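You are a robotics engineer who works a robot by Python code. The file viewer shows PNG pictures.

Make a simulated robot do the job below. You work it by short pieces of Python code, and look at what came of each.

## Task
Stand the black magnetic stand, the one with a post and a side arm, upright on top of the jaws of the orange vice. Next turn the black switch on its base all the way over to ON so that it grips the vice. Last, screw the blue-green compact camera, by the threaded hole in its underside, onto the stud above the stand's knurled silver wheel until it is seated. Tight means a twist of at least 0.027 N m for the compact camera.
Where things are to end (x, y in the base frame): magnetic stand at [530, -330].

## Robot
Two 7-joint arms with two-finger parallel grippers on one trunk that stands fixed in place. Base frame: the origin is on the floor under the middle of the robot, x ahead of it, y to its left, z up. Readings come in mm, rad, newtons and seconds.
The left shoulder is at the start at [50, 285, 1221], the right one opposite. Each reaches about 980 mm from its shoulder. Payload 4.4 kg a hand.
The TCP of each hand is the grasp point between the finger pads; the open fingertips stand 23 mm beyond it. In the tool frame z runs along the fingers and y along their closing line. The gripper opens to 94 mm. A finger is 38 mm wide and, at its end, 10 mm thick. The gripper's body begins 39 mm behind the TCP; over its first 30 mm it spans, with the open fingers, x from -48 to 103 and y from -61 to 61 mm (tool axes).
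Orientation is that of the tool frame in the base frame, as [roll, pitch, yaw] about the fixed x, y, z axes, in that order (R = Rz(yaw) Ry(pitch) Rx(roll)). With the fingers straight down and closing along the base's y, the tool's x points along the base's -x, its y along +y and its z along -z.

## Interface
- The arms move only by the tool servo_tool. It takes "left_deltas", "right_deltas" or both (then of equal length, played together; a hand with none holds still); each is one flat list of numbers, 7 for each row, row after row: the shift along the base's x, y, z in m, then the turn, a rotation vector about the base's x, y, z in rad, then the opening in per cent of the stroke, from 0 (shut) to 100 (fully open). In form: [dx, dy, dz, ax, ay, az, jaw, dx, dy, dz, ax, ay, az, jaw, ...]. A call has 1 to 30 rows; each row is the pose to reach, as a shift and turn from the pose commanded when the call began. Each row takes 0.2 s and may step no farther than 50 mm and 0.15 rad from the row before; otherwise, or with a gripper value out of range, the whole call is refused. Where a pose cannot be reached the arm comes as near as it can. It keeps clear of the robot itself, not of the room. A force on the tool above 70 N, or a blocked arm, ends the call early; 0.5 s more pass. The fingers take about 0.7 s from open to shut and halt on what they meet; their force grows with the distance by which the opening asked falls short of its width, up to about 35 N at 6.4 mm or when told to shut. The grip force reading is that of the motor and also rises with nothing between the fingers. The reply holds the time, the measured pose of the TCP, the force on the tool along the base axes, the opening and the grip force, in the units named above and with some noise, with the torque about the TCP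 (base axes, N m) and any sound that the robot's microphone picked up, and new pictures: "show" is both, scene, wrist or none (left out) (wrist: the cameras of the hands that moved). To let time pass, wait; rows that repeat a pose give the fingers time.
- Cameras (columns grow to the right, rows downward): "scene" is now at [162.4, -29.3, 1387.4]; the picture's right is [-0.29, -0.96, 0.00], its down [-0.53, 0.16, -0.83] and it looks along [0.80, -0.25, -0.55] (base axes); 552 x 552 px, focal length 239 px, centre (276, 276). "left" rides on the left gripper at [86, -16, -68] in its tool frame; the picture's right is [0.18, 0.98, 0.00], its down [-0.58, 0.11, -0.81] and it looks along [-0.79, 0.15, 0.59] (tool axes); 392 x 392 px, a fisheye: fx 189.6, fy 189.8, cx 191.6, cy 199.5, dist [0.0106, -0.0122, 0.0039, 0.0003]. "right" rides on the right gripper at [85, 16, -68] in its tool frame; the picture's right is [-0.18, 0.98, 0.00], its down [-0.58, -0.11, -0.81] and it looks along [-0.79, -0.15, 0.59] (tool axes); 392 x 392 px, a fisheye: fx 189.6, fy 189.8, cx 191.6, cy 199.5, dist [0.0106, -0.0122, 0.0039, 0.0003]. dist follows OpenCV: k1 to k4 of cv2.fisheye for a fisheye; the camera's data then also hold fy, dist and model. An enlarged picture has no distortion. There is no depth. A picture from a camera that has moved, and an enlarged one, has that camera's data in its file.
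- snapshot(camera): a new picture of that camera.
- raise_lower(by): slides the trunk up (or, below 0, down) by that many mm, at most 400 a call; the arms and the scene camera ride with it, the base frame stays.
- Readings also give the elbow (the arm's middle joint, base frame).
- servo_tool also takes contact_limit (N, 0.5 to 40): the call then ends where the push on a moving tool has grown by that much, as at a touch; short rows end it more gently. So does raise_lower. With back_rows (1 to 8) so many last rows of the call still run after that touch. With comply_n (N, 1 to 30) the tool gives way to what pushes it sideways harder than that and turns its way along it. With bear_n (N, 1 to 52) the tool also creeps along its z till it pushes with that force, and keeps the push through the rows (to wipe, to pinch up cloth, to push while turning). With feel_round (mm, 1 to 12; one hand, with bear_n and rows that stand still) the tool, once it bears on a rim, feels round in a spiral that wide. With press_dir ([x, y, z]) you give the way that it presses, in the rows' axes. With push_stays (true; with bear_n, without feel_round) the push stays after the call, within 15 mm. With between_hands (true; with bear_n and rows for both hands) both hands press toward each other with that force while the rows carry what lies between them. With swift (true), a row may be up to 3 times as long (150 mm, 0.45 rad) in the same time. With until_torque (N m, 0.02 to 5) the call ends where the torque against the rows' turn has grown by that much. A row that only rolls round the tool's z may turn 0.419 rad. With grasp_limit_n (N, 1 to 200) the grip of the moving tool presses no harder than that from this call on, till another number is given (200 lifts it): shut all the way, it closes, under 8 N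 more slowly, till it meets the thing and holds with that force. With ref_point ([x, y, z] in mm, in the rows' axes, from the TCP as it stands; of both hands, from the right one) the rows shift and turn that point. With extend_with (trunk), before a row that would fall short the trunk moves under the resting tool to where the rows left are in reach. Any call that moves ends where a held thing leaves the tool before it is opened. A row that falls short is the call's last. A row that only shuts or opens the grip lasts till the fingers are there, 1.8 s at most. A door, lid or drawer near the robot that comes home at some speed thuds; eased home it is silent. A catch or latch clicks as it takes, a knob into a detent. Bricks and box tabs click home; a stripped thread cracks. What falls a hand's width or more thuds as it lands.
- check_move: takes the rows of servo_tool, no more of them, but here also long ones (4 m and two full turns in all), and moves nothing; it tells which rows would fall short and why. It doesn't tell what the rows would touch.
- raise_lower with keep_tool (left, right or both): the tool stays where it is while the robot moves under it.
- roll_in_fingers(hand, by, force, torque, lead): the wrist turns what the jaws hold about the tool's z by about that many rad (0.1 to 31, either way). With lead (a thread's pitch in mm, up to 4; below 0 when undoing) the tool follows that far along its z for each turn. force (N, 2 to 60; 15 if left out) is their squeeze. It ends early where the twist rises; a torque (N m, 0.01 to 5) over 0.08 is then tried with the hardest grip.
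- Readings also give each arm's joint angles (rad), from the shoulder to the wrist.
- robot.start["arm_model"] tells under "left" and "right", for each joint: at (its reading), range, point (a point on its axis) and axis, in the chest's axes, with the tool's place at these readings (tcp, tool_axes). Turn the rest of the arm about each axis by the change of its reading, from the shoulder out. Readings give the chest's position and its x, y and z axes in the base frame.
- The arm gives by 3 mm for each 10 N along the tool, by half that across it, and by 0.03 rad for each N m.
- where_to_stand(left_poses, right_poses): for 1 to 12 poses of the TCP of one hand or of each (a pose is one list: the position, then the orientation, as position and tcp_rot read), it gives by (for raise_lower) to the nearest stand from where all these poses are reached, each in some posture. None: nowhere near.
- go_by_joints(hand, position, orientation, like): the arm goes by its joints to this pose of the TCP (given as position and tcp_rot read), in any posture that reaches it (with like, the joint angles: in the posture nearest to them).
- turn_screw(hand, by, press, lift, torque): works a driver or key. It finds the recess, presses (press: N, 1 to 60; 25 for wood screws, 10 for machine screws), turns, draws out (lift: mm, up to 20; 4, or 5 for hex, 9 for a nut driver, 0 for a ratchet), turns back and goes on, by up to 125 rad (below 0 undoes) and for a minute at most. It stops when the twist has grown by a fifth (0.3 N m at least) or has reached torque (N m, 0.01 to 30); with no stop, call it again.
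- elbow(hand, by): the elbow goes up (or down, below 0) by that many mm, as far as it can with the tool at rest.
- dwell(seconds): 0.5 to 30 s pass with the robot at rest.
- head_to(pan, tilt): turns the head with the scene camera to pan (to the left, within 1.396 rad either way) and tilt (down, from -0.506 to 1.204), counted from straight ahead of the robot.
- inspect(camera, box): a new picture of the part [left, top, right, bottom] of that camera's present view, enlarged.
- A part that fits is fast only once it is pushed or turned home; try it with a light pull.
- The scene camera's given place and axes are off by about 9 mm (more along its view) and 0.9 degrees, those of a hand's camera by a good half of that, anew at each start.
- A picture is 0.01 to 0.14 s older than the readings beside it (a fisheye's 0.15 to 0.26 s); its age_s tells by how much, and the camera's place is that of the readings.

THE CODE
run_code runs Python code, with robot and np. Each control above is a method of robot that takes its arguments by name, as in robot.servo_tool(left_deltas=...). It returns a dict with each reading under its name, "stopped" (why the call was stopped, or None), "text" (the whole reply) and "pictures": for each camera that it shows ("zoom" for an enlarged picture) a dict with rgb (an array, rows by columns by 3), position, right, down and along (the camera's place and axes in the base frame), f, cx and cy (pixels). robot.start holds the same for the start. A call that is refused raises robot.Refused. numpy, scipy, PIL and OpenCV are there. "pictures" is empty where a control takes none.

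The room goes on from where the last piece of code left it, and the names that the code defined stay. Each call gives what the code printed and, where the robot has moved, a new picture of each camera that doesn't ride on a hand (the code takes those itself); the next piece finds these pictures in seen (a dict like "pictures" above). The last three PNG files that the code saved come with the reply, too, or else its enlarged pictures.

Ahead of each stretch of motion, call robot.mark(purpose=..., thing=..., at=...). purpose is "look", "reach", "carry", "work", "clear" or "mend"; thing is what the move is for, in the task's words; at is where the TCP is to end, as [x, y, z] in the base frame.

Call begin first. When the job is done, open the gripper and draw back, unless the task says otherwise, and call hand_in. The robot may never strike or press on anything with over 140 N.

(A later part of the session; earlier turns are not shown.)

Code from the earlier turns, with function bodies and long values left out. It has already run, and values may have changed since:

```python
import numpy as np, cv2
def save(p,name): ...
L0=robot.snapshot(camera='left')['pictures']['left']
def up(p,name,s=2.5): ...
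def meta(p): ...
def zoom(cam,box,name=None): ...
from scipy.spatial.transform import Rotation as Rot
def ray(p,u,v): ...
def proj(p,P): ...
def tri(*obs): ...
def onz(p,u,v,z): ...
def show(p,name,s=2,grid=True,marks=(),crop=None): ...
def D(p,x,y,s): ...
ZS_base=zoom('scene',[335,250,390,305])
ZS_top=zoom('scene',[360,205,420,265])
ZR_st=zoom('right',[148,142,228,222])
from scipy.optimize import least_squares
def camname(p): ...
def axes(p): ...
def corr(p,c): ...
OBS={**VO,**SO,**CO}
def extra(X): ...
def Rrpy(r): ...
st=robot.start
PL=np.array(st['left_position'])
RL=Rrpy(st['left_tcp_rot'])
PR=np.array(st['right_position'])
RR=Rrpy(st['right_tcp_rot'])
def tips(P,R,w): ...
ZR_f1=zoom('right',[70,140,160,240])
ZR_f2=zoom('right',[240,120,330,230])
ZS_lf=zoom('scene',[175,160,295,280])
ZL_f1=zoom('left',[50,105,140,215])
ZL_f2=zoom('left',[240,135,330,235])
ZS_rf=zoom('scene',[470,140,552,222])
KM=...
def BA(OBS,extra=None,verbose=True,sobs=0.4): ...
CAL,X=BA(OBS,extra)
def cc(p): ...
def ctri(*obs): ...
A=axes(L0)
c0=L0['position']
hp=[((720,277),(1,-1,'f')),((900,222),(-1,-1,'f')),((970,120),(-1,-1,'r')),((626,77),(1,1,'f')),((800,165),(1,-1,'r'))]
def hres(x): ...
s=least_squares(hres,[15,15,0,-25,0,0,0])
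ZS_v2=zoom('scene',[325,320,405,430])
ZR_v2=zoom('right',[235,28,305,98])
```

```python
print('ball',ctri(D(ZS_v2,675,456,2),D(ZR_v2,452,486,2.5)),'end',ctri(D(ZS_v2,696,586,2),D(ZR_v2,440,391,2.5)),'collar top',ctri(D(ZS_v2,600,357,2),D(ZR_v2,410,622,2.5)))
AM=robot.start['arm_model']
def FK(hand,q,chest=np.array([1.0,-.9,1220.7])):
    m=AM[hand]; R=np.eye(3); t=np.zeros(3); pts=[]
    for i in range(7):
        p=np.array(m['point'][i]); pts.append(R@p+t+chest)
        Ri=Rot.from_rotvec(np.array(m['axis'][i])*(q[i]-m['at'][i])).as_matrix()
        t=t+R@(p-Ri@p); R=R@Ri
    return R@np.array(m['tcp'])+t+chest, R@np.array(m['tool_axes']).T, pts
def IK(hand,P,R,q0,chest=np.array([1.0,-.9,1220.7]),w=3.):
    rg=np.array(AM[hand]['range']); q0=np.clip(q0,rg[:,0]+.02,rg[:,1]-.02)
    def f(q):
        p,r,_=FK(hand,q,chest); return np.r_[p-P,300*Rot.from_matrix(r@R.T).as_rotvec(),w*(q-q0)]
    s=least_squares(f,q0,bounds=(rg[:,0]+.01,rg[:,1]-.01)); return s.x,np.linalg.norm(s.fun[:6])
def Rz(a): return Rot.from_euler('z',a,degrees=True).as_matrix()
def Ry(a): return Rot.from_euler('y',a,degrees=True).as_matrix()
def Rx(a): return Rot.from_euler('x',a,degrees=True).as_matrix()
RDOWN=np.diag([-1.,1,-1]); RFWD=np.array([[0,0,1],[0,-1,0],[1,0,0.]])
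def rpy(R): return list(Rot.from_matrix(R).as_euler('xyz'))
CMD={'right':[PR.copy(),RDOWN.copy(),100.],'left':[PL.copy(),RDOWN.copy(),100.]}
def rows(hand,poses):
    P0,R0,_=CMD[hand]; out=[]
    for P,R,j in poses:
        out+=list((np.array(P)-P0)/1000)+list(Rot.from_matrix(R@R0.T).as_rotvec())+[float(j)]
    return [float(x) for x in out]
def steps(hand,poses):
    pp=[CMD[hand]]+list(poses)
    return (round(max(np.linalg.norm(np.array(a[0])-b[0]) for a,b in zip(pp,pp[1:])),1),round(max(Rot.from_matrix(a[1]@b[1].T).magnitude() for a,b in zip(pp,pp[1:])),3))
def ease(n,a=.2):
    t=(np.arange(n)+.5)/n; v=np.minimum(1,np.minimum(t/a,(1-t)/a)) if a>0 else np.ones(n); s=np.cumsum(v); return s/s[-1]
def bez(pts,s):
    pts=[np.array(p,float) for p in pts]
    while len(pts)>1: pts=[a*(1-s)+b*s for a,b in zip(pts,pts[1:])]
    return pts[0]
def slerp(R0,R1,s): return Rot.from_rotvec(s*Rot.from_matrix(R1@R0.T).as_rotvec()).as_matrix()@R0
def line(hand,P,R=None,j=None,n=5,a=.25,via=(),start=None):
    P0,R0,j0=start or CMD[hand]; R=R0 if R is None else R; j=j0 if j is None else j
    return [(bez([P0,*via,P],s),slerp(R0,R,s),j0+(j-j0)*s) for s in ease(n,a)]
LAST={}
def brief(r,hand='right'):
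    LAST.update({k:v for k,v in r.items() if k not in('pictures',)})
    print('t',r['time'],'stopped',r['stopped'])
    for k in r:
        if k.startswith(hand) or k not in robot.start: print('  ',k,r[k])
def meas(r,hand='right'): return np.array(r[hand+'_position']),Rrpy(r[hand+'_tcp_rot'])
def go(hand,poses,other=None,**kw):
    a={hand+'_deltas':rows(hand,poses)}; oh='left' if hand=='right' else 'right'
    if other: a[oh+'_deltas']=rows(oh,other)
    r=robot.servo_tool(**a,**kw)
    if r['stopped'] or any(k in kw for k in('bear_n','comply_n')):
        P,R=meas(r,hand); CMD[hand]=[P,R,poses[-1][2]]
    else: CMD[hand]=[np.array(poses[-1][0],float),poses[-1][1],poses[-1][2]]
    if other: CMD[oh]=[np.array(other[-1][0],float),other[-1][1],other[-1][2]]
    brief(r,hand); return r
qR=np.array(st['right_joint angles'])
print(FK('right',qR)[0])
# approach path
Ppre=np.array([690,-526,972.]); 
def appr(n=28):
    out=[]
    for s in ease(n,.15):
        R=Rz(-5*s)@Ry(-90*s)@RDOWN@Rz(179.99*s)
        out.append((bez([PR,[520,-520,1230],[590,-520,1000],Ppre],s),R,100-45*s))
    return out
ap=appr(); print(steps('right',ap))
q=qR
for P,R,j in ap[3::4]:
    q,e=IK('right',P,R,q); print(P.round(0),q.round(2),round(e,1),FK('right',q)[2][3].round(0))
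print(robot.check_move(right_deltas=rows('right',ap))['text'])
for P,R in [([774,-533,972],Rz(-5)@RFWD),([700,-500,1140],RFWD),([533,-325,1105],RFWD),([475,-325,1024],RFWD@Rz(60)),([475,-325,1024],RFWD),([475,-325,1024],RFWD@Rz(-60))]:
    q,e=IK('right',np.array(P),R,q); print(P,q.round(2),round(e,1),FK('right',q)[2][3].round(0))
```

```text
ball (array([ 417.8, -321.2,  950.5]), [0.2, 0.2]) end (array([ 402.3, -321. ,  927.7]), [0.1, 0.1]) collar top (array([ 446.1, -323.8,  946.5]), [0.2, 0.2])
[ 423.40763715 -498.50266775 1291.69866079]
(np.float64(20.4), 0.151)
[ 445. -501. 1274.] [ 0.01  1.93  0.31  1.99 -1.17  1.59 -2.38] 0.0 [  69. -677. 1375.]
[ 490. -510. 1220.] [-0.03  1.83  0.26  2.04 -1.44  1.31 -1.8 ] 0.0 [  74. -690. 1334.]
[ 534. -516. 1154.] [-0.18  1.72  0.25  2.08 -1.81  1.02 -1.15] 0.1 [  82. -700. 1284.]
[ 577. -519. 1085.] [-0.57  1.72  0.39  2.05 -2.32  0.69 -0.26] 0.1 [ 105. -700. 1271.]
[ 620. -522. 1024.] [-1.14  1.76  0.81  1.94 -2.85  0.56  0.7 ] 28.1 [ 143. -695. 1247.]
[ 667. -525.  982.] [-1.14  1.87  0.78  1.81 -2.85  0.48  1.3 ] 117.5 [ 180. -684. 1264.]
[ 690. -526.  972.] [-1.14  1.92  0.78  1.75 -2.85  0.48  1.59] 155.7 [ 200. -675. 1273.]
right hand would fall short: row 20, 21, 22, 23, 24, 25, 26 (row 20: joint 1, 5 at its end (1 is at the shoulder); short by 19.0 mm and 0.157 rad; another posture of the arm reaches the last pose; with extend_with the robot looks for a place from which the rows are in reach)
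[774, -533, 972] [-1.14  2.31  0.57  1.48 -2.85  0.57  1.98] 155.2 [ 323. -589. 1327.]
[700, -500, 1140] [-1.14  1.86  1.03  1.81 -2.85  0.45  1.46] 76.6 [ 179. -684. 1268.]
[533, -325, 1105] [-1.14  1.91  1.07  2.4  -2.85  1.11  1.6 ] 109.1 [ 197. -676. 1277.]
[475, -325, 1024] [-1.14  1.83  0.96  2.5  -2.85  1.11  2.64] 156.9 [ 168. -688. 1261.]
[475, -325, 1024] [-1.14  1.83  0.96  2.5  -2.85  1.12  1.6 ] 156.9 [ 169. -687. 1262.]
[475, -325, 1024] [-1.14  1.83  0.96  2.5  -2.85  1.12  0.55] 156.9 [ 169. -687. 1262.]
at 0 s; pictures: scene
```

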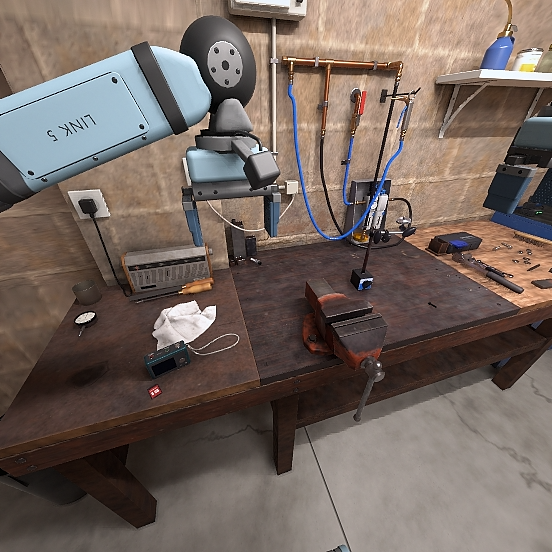

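```python
rng=np.random.default_rng(0)
def allIK(hand,P,R,n=60,chest=np.array([1.0,-.9,1220.7])):
    rg=np.array(AM[hand]['range']); out=[]
    for i in range(n):
        q,e=IK(hand,np.array(P,float),R,rng.uniform(rg[:,0],rg[:,1]),chest,w=.3)
        if e<1: out.append((q,FK(hand,q,chest)[2][3],np.min(np.minimum(q-rg[:,0],rg[:,1]-q))))
    return sorted(out,key=lambda a:a[1][2])
for P,R in [([690,-526,972],Rz(-5)@RFWD),([475,-325,1024],RFWD)]:
    print(P)
    for q,el,m in allIK('right',P,R,50):
        if m>.1: print(q.round(2),el.round(0),round(m,2))
```

```text
[690, -526, 972]
[ 0.42 -0.07  0.65  1.66 -2.36  0.71 -0.98] [ 237. -269.  844.] 0.33
[ 0.22  0.37  0.2   1.66 -2.59  0.38 -0.2 ] [ 155. -443.  845.] 0.27
[ 0.22  0.38  0.2   1.66 -2.6   0.38 -0.19] [ 155. -444.  845.] 0.26
[ 0.54 -0.2   0.84  1.66  0.75 -0.84  1.97] [ 277. -217.  873.] 0.2
[ 0.22  0.78 -0.2   1.66 -0.33 -0.32 -2.02] [ 136. -578.  931.] 0.86
[ 0.25  0.86 -0.3   1.66 -0.48 -0.35 -1.79] [ 138. -599.  954.] 0.86
[ 0.9   1.19 -1.32  1.66 -0.78 -0.66 -0.97] [ 190. -669. 1116.] 0.86
[ 0.94  1.2  -1.38  1.66  2.36  0.67  2.19] [ 192. -669. 1122.] 0.5
[ 1.14  1.2  -1.63  1.66  2.37  0.73  2.27] [ 206. -670. 1148.] 0.5
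[ 1.17  1.2  -1.67  1.66 -0.77 -0.74 -0.86] [ 208. -670. 1152.] 0.86
[ 1.36  1.18 -1.92  1.66 -0.77 -0.79 -0.77] [ 222. -667. 1178.] 0.64
[ 1.42  1.17 -1.99  1.66  2.38  0.81  2.39] [ 227. -666. 1185.] 0.48
[ 1.42  1.17 -2.    1.66  2.38  0.81  2.39] [ 227. -666. 1186.] 0.48
[ 1.54  1.15 -2.16  1.66 -0.75 -0.85 -0.69] [ 238. -662. 1203.] 0.41
[ 1.57  1.14 -2.21  1.66  2.4   0.86  2.47] [ 242. -660. 1209.] 0.36
[475, -325, 1024]
[-0.2   0.68 -0.2   2.41  2.66  0.74  1.01] [   6. -547.  894.] 0.1
[ 0.03  1.06 -0.56  2.41  2.48  0.97  1.48] [  75. -646. 1005.] 0.1
[ 0.67  1.26 -1.29  2.41  2.45  1.18  1.77] [ 147. -680. 1109.] 0.1
[ 1.14  1.26 -1.8   2.41  2.46  1.28  1.89] [ 182. -680. 1155.] 0.1
at 0 s; pictures: none, as the robot has not moved
```

```python
CH=np.array([1.0,-.9,1220.7])
qpre,e=IK('right',Ppre,Rz(-5)@RFWD,np.array([.5,1.1,-.75,1.66,-.7,-.5,-1.3]),w=.3);print(qpre.round(2),e)
for s in np.linspace(0,1,11):
    p,r,pts=FK('right',qR+(qpre-qR)*s); print(round(s,1),p.round(0),r[:,2].round(2),r[:,0].round(2),'elbow',pts[3].round(0),'wrist',pts[5].round(0))
for dz in (0,100):
    print('trunk',dz); q=qpre; ch=CH+[0,0,dz]
    for P,R in [([774,-533,972],Rz(-5)@RFWD),([740,-510,1140],RFWD),([533,-325,1105],RFWD),([455,-325,1105],RFWD),([450,-325,1024],RFWD@Rz(60)),([478,-325,1024],RFWD@Rz(60)),([478,-325,1024],RFWD),([478,-325,1024],RFWD@Rz(-60)),([450,-325,1024],RFWD@Rz(-60))]:
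        for _ in range(3): q,e=IK('right',np.array(P),R,q,ch)
        print(P,q.round(2),round(e,1),FK('right',q,ch)[2][3].round(0))
    for P,R in [([612,112,925],Rz(16-90)@RDOWN),([612,112,925],Rz(16)@RDOWN)]:
        print('cam',P)
        for q,el,m in allIK('right',P,R,25,ch):
            if m>.1: print('   ',q.round(2),el.round(0),round(m,2))
    print('stud')
    for q,el,m in allIK('right',[560,-445,1285],RDOWN,30,ch):
        if m>.05: print('   ',q.round(2),el.round(0),round(m,2))
```

```text
[ 0.47  1.08 -0.73  1.66 -0.73 -0.51 -1.26] 6.411824159305299e-05
0.0 [ 423. -499. 1292.] [ 0. -0. -1.] [-1.  0. -0.] elbow [  69. -673. 1384.] wrist [ 423. -498. 1454.]
0.1 [ 454. -505. 1261.] [ 0.14  0.22 -0.96] [-0.97  0.22 -0.09] elbow [  64. -686. 1349.] wrist [ 431. -541. 1417.]
0.2 [ 487. -511. 1235.] [ 0.3   0.4  -0.87] [-0.89  0.45 -0.1 ] elbow [  62. -696. 1312.] wrist [ 439. -576. 1375.]
0.3 [ 521. -517. 1210.] [ 0.45  0.52 -0.72] [-0.76  0.65 -0.01] elbow [  63. -703. 1275.] wrist [ 447. -602. 1327.]
0.4 [ 554. -525. 1186.] [ 0.6   0.58 -0.55] [-0.61  0.78  0.16] elbow [  68. -706. 1237.] wrist [ 457. -619. 1276.]
0.5 [ 586. -533. 1160.] [ 0.73  0.57 -0.39] [-0.45  0.82  0.36] elbow [  76. -705. 1200.] wrist [ 468. -625. 1222.]
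0.6 [ 615. -541. 1129.] [ 0.84  0.5  -0.24] [-0.29  0.76  0.57] elbow [  87. -701. 1164.] wrist [ 480. -621. 1168.]
0.7 [ 641. -546. 1095.] [ 0.92  0.38 -0.12] [-0.16  0.63  0.76] elbow [ 102. -693. 1130.] wrist [ 492. -608. 1114.]
0.8 [ 663. -546. 1056.] [ 0.97  0.24 -0.04] [-0.07  0.44  0.9 ] elbow [ 119. -682. 1098.] wrist [ 505. -584. 1063.]
0.9 [ 679. -540. 1015.] [ 1.    0.08 -0.  ] [-0.01  0.22  0.98] elbow [ 138. -668. 1068.] wrist [ 518. -552. 1015.]
1.0 [ 690. -526.  972.] [ 1.   -0.09 -0.  ] [0. 0. 1.] elbow [ 159. -650. 1041.] wrist [ 529. -512.  972.]
trunk 0
[774, -533, 972] [ 0.66  0.92 -0.78  1.38 -0.73 -0.38 -1.31] 0.0 [ 226. -611. 1019.]
[740, -510, 1140] [ 0.99  1.16 -1.02  1.68 -0.14 -0.45 -1.65] 0.0 [ 209. -665. 1130.]
[533, -325, 1105] [ 0.78  1.21 -1.08  2.38 -0.36 -1.1  -1.58] 0.0 [ 173. -673. 1110.]
[455, -325, 1105] [ 0.64  1.3  -1.06  2.5  -0.5  -1.15 -1.5 ] 24.1 [ 135. -686. 1124.]
[450, -325, 1024] [ 0.35  1.25 -1.    2.47 -0.73 -1.15 -0.39] 0.0 [ 112. -679. 1086.]
[478, -325, 1024] [ 0.4   1.21 -0.99  2.41 -0.68 -1.11 -0.42] 0.0 [ 125. -673. 1075.]
[478, -325, 1024] [ 0.54  1.24 -1.14  2.41 -0.69 -1.15 -1.41] 0.0 [ 137. -677. 1092.]
[478, -325, 1024] [ 0.67  1.25 -1.28  2.41 -0.69 -1.18 -2.42] 0.0 [ 148. -679. 1107.]
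[450, -325, 1024] [ 0.63  1.29 -1.3   2.46 -0.74 -1.22 -2.41] 0.0 [ 135. -684. 1114.]
cam [612, 112, 925]
    [ 1.15 -0.05 -1.28  1.19 -2.08  1.68 -0.7 ] [ 435. -246. 1054.] 0.33
    [ 1.64 -0.1  -2.04  1.19  1.83 -1.16  2.51] [ 467. -228. 1242.] 0.3
    [ 1.66 -0.11 -2.07  1.19 -1.28  1.14 -0.64] [ 466. -224. 1249.] 0.3
    [ 1.78 -0.19 -2.27  1.19  2.11 -1.01  2.44] [ 455. -193. 1293.] 0.22
cam [612, 112, 925]
    [ 0.89 -0.19 -0.86  1.19  0.57 -1.9   0.66] [ 377. -192.  973.] 0.1
    [ 0.91 -0.17 -0.9   1.19 -2.52  1.89 -2.46] [ 383. -198.  978.] 0.12
    [ 0.93 -0.16 -0.93  1.19 -2.48  1.87 -2.44] [ 388. -203.  983.] 0.13
    [ 1.37 -0.02 -1.62  1.19  1.4  -1.46  0.95] [ 462. -256. 1136.] 0.38
    [ 1.37 -0.02 -1.62  1.19 -1.74  1.46 -2.19] [ 462. -256. 1136.] 0.38
    [ 1.44 -0.03 -1.73  1.19 -1.63  1.38 -2.18] [ 466. -253. 1165.] 0.37
    [ 1.61 -0.08 -1.98  1.19 -1.37  1.2  -2.19] [ 468. -234. 1228.] 0.32
    [ 1.79 -0.2  -2.29  1.19  2.14 -0.99  0.86] [ 453. -189. 1297.] 0.21
stud
    [ 2.14  1.08 -1.77  1.67  1.87 -1.85  0.61] [ 234. -648. 1332.] 0.16
    [ 2.14  1.08 -1.77  1.67  1.87 -1.85  0.61] [ 234. -647. 1333.] 0.16
    [ 2.41  1.03 -2.14  1.67 -1.16  1.71 -2.59] [ 214. -637. 1385.] 0.3
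    [ 2.49  1.   -2.26  1.67  2.03 -1.65  0.53] [ 207. -630. 1405.] 0.3
    [-0.47  2.27  0.58  1.67  2.18 -1.51  0.44] [ 192. -601. 1461.] 0.3
    [-0.44  2.29  0.53  1.67  2.21 -1.48  0.42] [ 189. -594. 1471.] 0.27
    [-0.44  2.3   0.53  1.67  2.21 -1.48  0.42] [ 189. -594. 1472.] 0.27
    [-0.41  2.34  0.45  1.67  2.26 -1.44  0.39] [ 186. -581. 1488.] 0.22
trunk 100
[774, -533, 972] [ 0.6   0.81 -0.8   1.19 -1.25 -0.38 -0.85] 0.0 [ 232. -580. 1080.]
[740, -510, 1140] [ 0.86  1.12 -1.06  1.6  -0.58 -0.44 -1.26] 0.0 [ 210. -656. 1198.]
[533, -325, 1105] [ 0.62  1.15 -1.17  2.26 -0.66 -1.07 -1.41] 0.0 [ 166. -662. 1173.]
[455, -325, 1105] [ 0.52  1.26 -1.22  2.42 -0.78 -1.19 -1.36] 0.0 [ 130. -679. 1195.]
[450, -325, 1024] [ 0.31  1.16 -1.16  2.27 -0.99 -1.15 -0.22] 0.0 [ 115. -664. 1148.]
[478, -325, 1024] [ 0.36  1.13 -1.14  2.22 -0.94 -1.11 -0.23] 0.0 [ 127. -658. 1140.]
[478, -325, 1024] [ 0.47  1.15 -1.28  2.22 -0.93 -1.15 -1.24] 0.0 [ 143. -661. 1155.]
[478, -325, 1024] [ 0.59  1.16 -1.41  2.22 -0.92 -1.19 -2.26] 0.0 [ 157. -663. 1168.]
[450, -325, 1024] [ 0.55  1.19 -1.43  2.27 -0.97 -1.23 -2.25] 0.0 [ 145. -668. 1173.]
cam [612, 112, 925]
    [ 0.79 -0.2  -0.89  1.07 -2.65  1.73 -0.97] [ 351. -189. 1043.] 0.2
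    [ 0.85 -0.16 -0.99  1.07 -2.53  1.69 -0.91] [ 367. -203. 1056.] 0.24
    [ 1.17 -0.06 -1.56  1.07 -1.94  1.41 -0.7 ] [ 436. -241. 1157.] 0.34
    [ 1.49 -0.15 -2.12  1.07  1.78 -1.06  2.48] [ 462. -206. 1278.] 0.25
    [ 1.5  -0.15 -2.13  1.07  1.79 -1.06  2.47] [ 462. -205. 1280.] 0.25
    [ 1.58 -0.22 -2.3   1.07 -1.15  0.95 -0.71] [ 458. -181. 1312.] 0.19
cam [612, 112, 925]
    [ 1.34 -0.08 -1.85  1.07 -1.65  1.23 -2.22] [ 456. -232. 1221.] 0.32
    [ 1.5  -0.16 -2.14  1.07  1.8  -1.05  0.9 ] [ 462. -203. 1282.] 0.24
    [ 1.54 -0.18 -2.22  1.07 -1.25  1.   -2.26] [ 460. -193. 1297.] 0.22
stud
    [ 1.52  1.13 -1.19  1.78 -1.52  1.9  -2.49] [ 247. -658. 1317.] 0.11
    [ 1.7   1.15 -1.42  1.78 -1.46  1.82 -2.5 ] [ 238. -662. 1348.] 0.19
    [ 2.1   1.13 -1.94  1.78  1.81 -1.64  0.61] [ 223. -658. 1414.] 0.36
    [-0.78  2.08  0.85  1.78  1.92 -1.5   0.57] [ 214. -645. 1467.] 0.38
    [-0.57  2.22  0.52  1.78  2.08 -1.33  0.49] [ 207. -614. 1532.] 0.35
    [-0.56  2.23  0.5   1.78  2.09 -1.32  0.48] [ 207. -611. 1537.] 0.33
    [-0.46  2.39  0.28  1.78  2.26 -1.17  0.38] [ 207. -569. 1590.] 0.18
    [-0.46  2.4   0.27  1.78  2.28 -1.16  0.37] [ 207. -565. 1594.] 0.16
at 0 s; pictures: none, as the robot has not moved
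```

```python
robot.mark(purpose='reach',thing='black magnetic stand',at=[774,-533,972])
Rg=Rz(-5)@RFWD
r=robot.go_by_joints(hand='right',position=[float(x) for x in Ppre],orientation=[float(x) for x in rpy(Rg)],like=[float(x) for x in qpre]); brief(r)
print(Rot.from_matrix(meas(r)[1]@Rg.T).as_rotvec(), r['chest position'])
CMD['right']=[Ppre.copy(),Rg,100.]
def snap(cam):
    p=robot.snapshot(camera=cam)['pictures'][cam]; p['cam']=cam; return p
def zoom(cam,box,name=None):
    p=robot.inspect(camera=cam,box=[int(b) for b in box])['pictures']['zoom']; p['cam']=cam
    if name: save(p,name)
    return p
R1=snap('right'); show(cc(R1),'a.png',2.5,marks=[X[k] for k in ('top FL','top FR','bot FL','bot FR','post foot','label TL','label TR')])
```

```text
solution.py:74: UserWarning: Gimbal lock detected. Setting third angle to zero since it is not possible to uniquely determine all angles.
t 3.3 stopped None
   right_position [690.5, -525.0, 971.9]
   right_tcp_rot [-0.939, -1.569, -2.286]
   right_ft_force [-0.5, 0.4, -0.3]
   right_wrist_torque [-0.03, -0.02, -0.01]
   right_grip_width 94.5
   right_grip_force 0.0
   right_joint angles [0.464, 1.077, -0.719, 1.653, -0.731, -0.503, -1.26]
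   right_elbow [160.1, -649.1, 1041.3]
[ 0.00135388 -0.00118059  0.00385912] [1.1, -0.9, 1220.5]
at 3 s; pictures: scene, a.png
```

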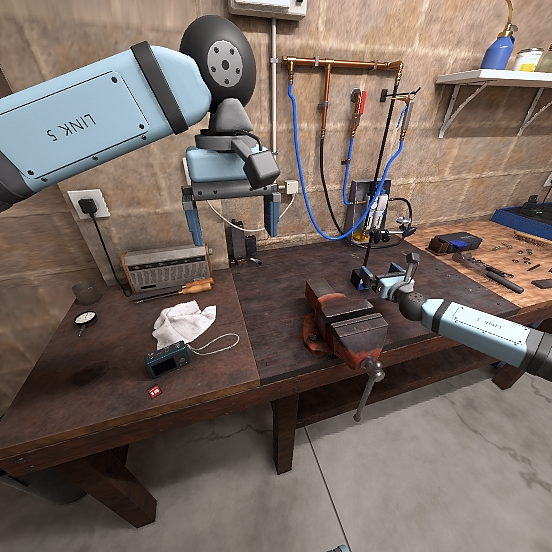

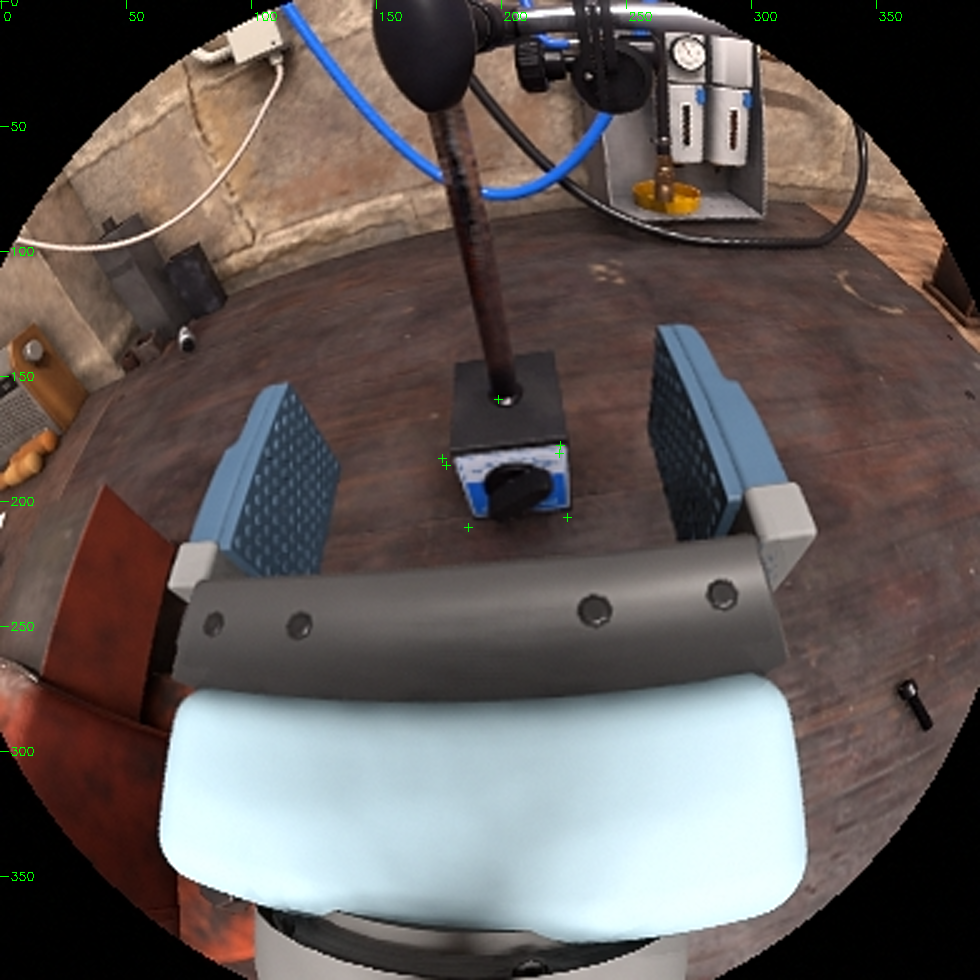

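```python
Z1_base=zoom('right',[165,135,245,215]); show(Z1_base,'a.png',3)
Z1_top=zoom('right',[170,0,290,120]); show(Z1_top,'b.png',3)
P1,Q1=meas(r)
ZS_g=zoom('scene',[345,245,425,325]); show(cc(ZS_g),'c.png',2,marks=tips(P1,Q1,96))
```

```text
at 3 s; pictures: a.png, b.png, c.png
```

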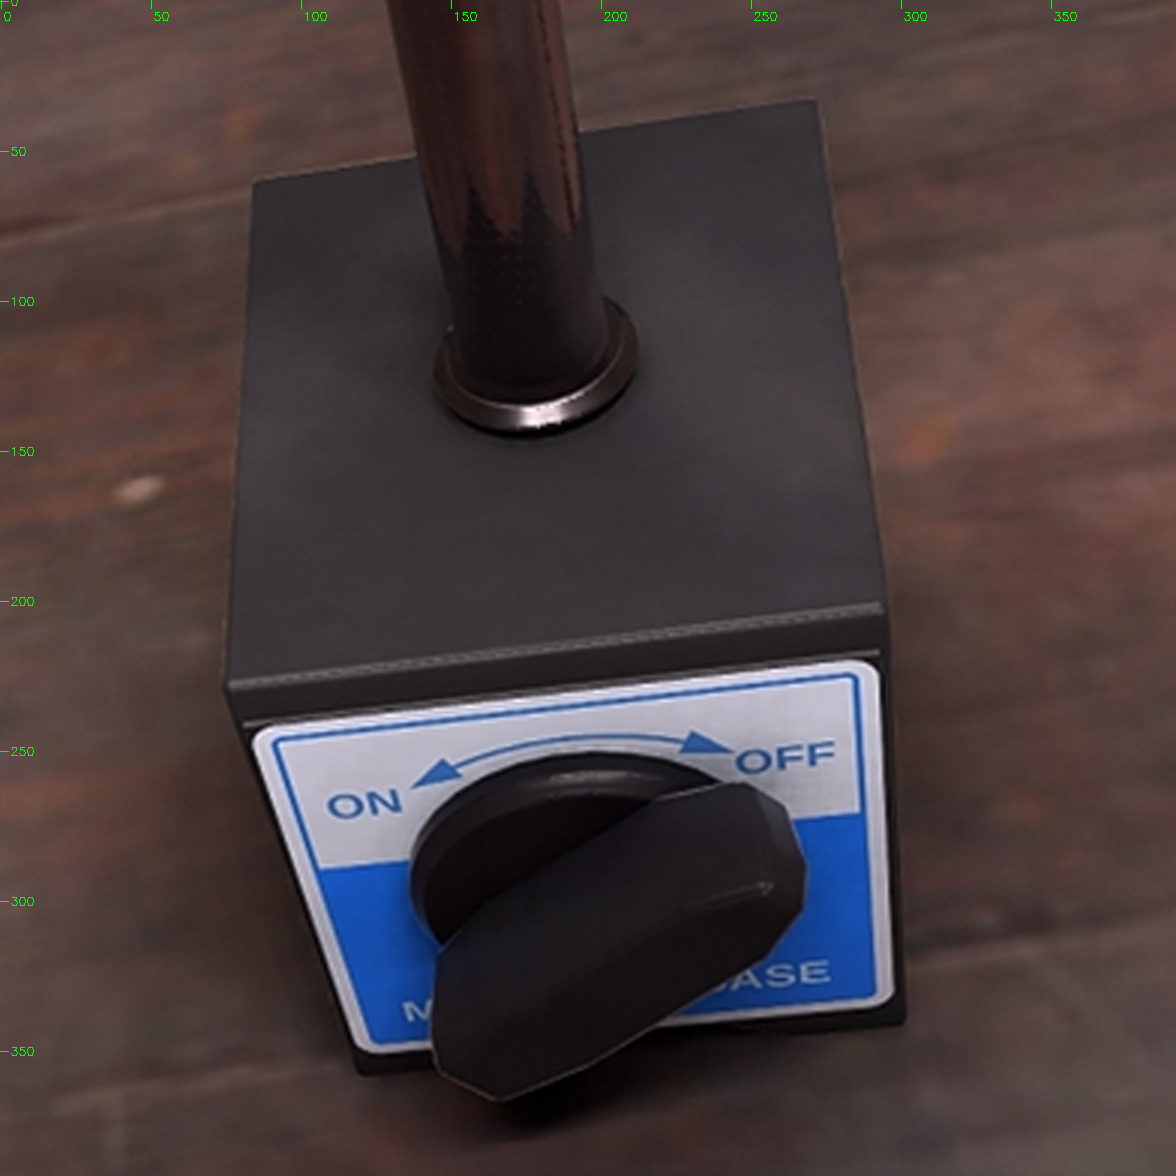

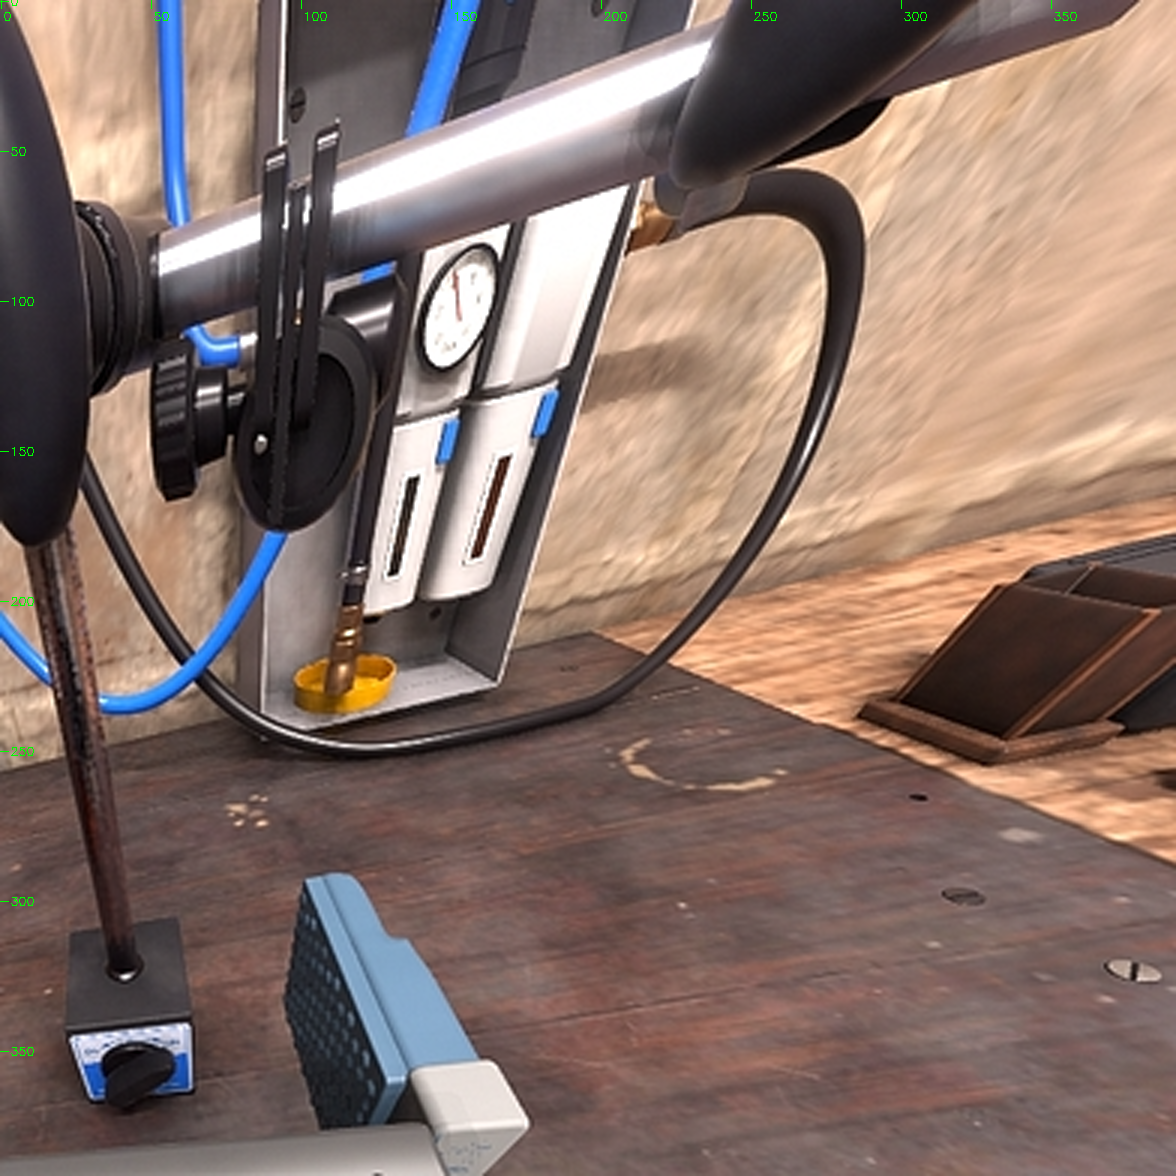

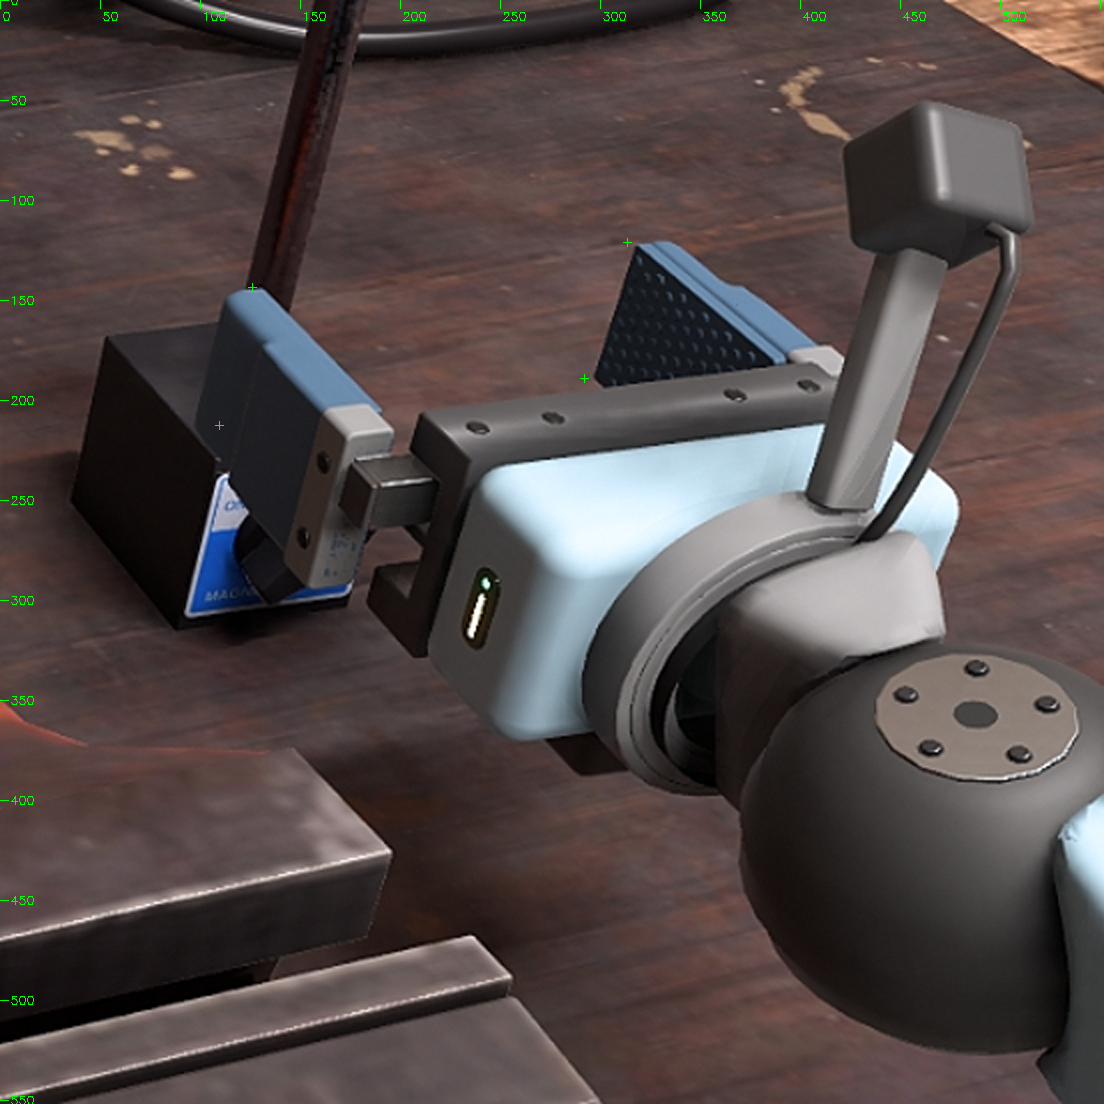

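```python
for k,b in {'top FL':(227,685),'top FR':(884,605),'top RL':(253,183),'bot FL':(358,1074),'bot FR':(906,1021),'post foot':(535,360),'stain1':(141,489)}.items():
    OBS[k]=OBS[k][:2]+[D(Z1_base,*b,3)]
OBS['dot']=OBS['dot'][:2]+[D(Z1_top,261,443,3)]
OBS['stain3']=OBS['stain3'][:2]+[D(Z1_top,262,821,3)]
OBS['top RR']=[D(ZR_st,684,495,3),D(Z1_base,817,99,3)]
KM=[k for i,k in enumerate(KM[:13]) if i!=10]+[(D(ZS_g,638,244,2),P1,Q1,1,1,94.3),(D(ZS_g,595,378,2),P1,Q1,-1,1,94.3)]
CAL,X=BA(OBS,extra)
```

```text
cost 68.86322747458031 371 g [-0.52  0.59 -0.67]
scene [-6.8 -9.3 16.6] [-0.0057 -0.0044 -0.0014]
left [-0.2  1.6 21.8] [-0.0001 -0.006  -0.0035]
right [ 3.8  1.8 -2.9] [-0.013  -0.0079 -0.0001]
rearjaw FL [ 539.5 -259.2  994.6] [0.4, 0.1, 0.4]
rearjaw FR [ 539.2 -386.   994.5] [0.2, 0.4, 0.2]
rearjaw RL [ 569.  -259.5  995.2] [0.2, 0.2, 0.3]
plate RL [ 516.5 -259.2  995.1] [0.4, 0.2, 0.3]
plate RR [ 516.2 -385.9  994.8] [0.2, 0.1, 0.2]
plate FL [ 505.8 -259.3  994.2] [0.2, 0.2, 0.4]
plate FR [ 505.4 -386.   994.3] [0.0, 0.3, 0.2]
body FL [ 480.  -260.6  989.5] [0.1, 0.2, 0.1]
body FR [ 479.8 -384.6  989.7] [0.5, 0.4, 0.2]
top FL [ 753.6 -509.1  913.2] [0.1, 0.4, 0.3]
top FR [ 749.  -557.8  913.4] [0.1, 0.5, 0.5]
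top RL [ 812.2 -513.9  913.8] [0.1, 0.2, 0.2]
bot FL [ 752.5 -508.5  860.4] [0.2, 0.2, 0.0]
bot FR [ 748.7 -557.9  859.7] [0.1, 0.1, 0.2]
post foot [ 779.7 -535.9  916. ] [0.4, 0.4, 0.2]
label TL [ 752.  -509.6  910. ] [0.0, 0.0]
label TR [ 748.  -556.7  909.5] [0.1, 0.1]
label BL [ 751.3 -509.5  865.2] [0.2, 0.2]
stain1 [ 836.1 -489.5  859.3] [0.1, 0.3, 0.2]
stain2 [ 811.7 -637.9  858.8] [0.3, 0.3]
stain3 [ 964.6 -646.7  859. ] [0.2, 0.5, 0.6]
post top [ 779.4 -535.7 1091.9] [0.5, 0.5]
stud foot [ 795.1 -660.3 1096.8] [0.2, 0.2]
arm end [ 746.8 -674.5 1065.7] [0.7, 0.7]
dot [ 767.8 -579.3 1045.4] [0.4, 0.7, 1.0]
rec [606.3 146.1 922.2] [0.2, 0.4, 0.3]
onoff [615.9 112.3 922.1] [0.1, 0.6, 0.6]
photo [621.3  89.  922.4] [0.8, 0.2, 0.9]
scr TL [588.5 148.6 907.7] [0.4, 0.2, 0.4]
scr TR [602.1 100.7 907.4] [0.5, 0.3, 0.5]
scr BL [588.7 148.5 871.3] [0.5, 0.1, 0.5]
scr BR [600.9 100.1 873.2] [0.8, 0.1, 0.7]
dial [605.4  85.6 885.8] [0.2, 0.3, 0.2]
lug [626.3  69.6 912.6] [0.2, 0.6, 0.5]
card [571.8 145.4 860.6] [0.2, 0.2]
top RR [ 809.2 -563.7  912.5] [0.1, 0.1]
[0.2, 0.7, 0.5, 0.7, 0.3, 0.4, 0.1, 0.0, 0.6, 0.2, 0.4, 1.0, 1.1, 0.7]
at 3 s; pictures: none, as the robot has not moved
```

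```python
Pg=np.array([779.0,-536.3,968.])
ps=line('right',Pg,Rg,32,n=7,a=.3)
ps+= [(Pg,Rg,0)]*3
r=go('right',ps)
R2=snap('right'); show(cc(R2),'a.png',2.5)
ZS_g2=zoom('scene',[335,200,435,300]); show(cc(ZS_g2),'b.png',2)
```

```text
t 5.9 stopped None
   left_mean force [-0.12, 0.05, 0.18]
   right_position [778.3, -536.3, 969.3]
   right_tcp_rot [-1.19, -1.563, -2.037]
   right_ft_force [0.0, 2.4, -0.2]
   right_mean force [-0.31, 2.32, -0.28]
   right_wrist_torque [0.17, -0.02, -0.02]
   right_grip_width 11.5
   right_grip_force 35.4
   right_joint angles [0.651, 0.892, -0.745, 1.351, -0.759, -0.347, -1.309]
   right_elbow [227.9, -603.1, 1012.4]
   right joints allow a turn about the tool's z of [6.283, -2.269]
at 6 s; pictures: scene, a.png, b.png
```

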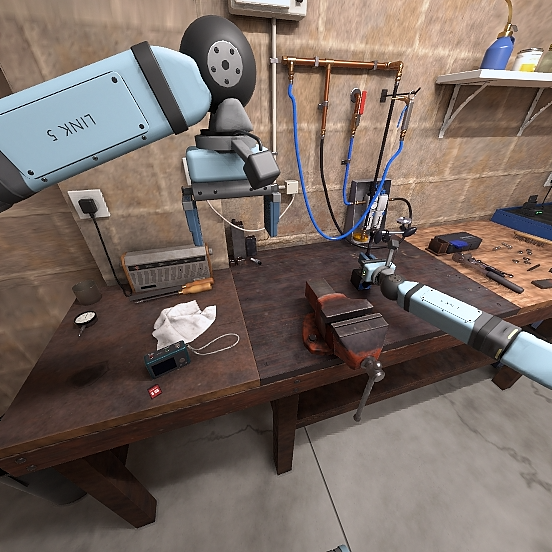

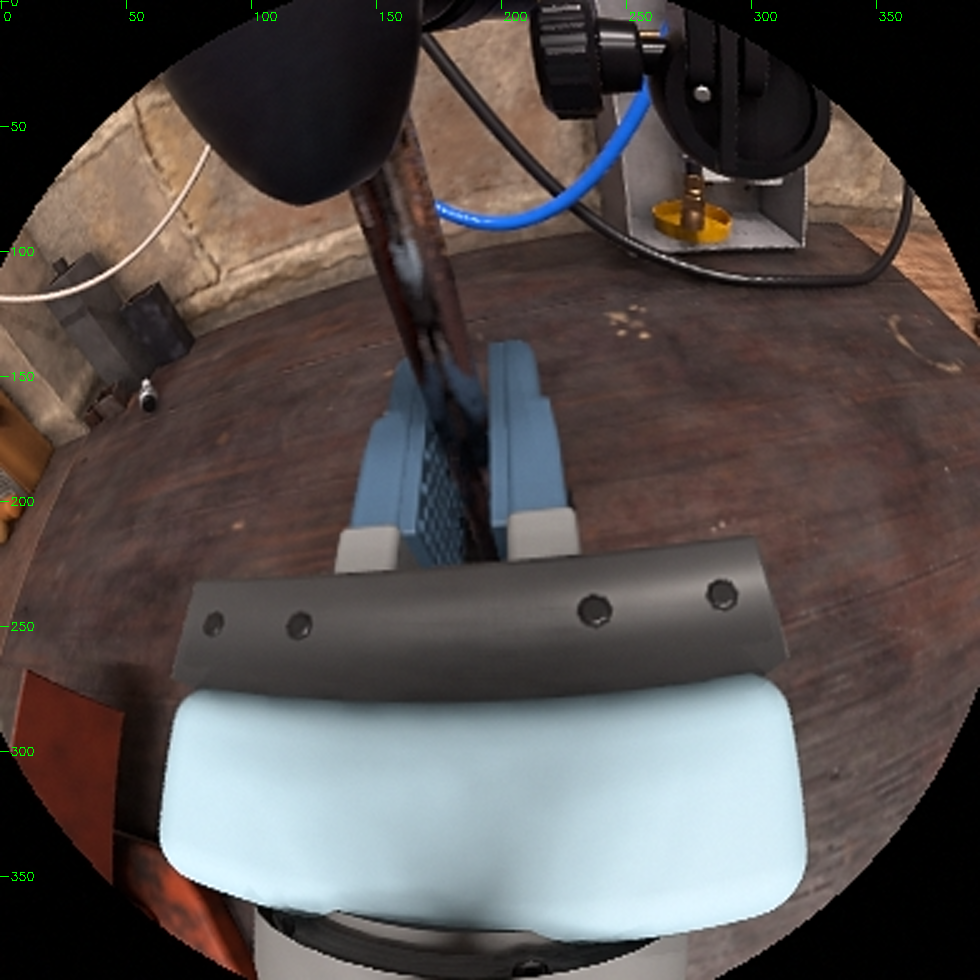

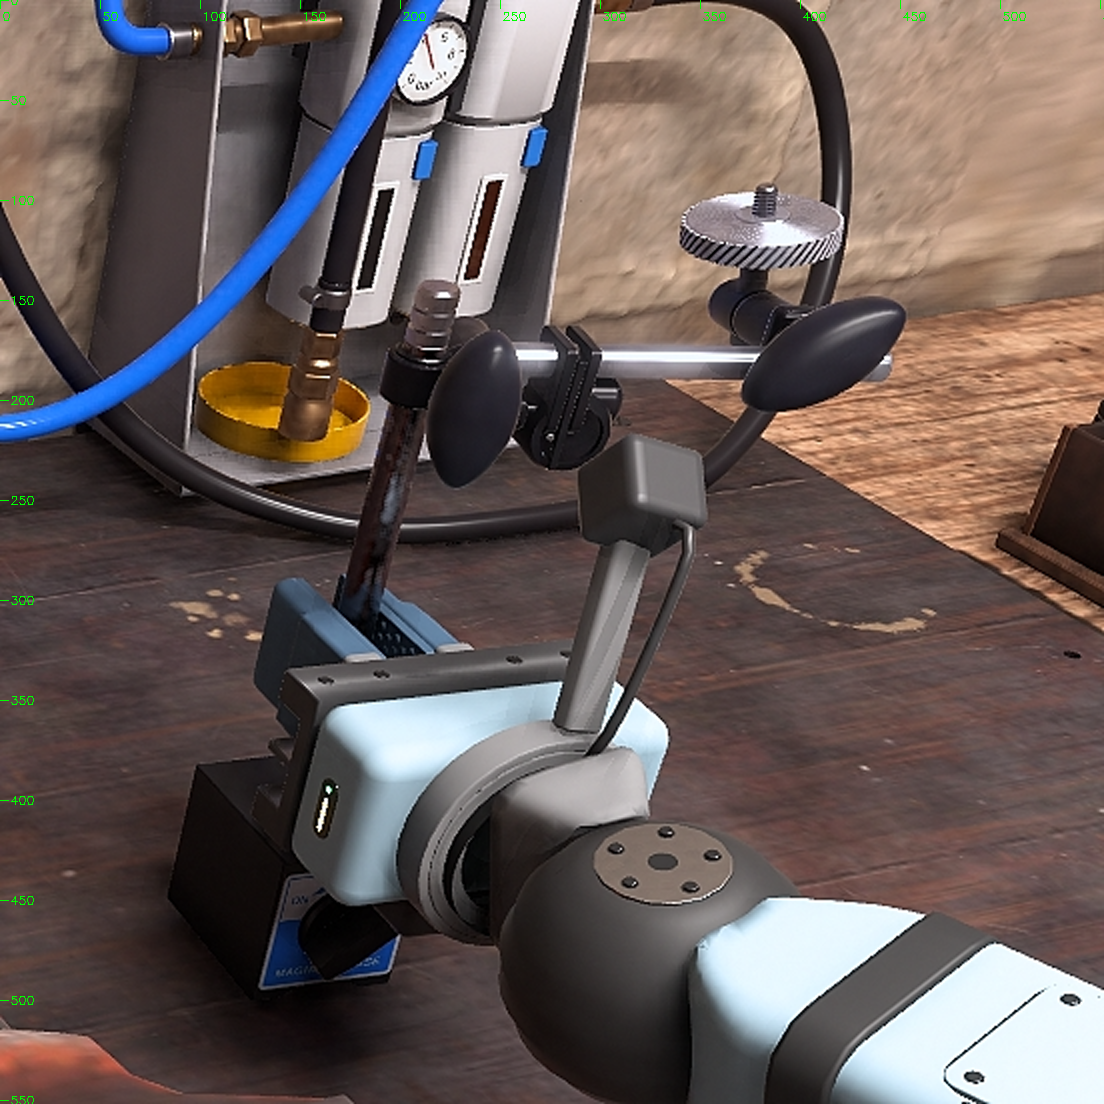

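```python
robot.mark(purpose='carry',thing='black magnetic stand',at=[535,-327,1104])
P2,Q2=meas(r)
r=robot.raise_lower(by=120); brief(r); print(r['chest position'])
CMD['right'][0]=CMD['right'][0]+[0,0,120]; CMD['left'][0]=CMD['left'][0]+[0,0,120]
print(r['left_position'], Rot.from_matrix(meas(r)[1]@Rg.T).as_rotvec())
R3=snap('right'); show(cc(R3),'a.png',2.5)
ZS_g3=zoom('scene',[335,200,435,300]); show(cc(ZS_g3),'b.png',2)
```

```text
t 8.0 stopped None
   right_position [781.8, -537.5, 1085.1]
   right_tcp_rot [-1.763, -1.565, -1.467]
   right_ft_force [0.6, 0.1, -14.2]
   right_wrist_torque [0.22, -0.05, 0.02]
   right_grip_width 11.5
   right_grip_force 35.1
   right_joint angles [0.658, 0.895, -0.756, 1.351, -0.761, -0.351, -1.304]
   right_elbow [230.7, -605.9, 1133.8]
[2.0, -1.4, 1339.1]
[510.1, -66.9, 1380.2] [ 0.00576479  0.00060385 -0.00114088]
at 8 s; pictures: scene, a.png, b.png
```

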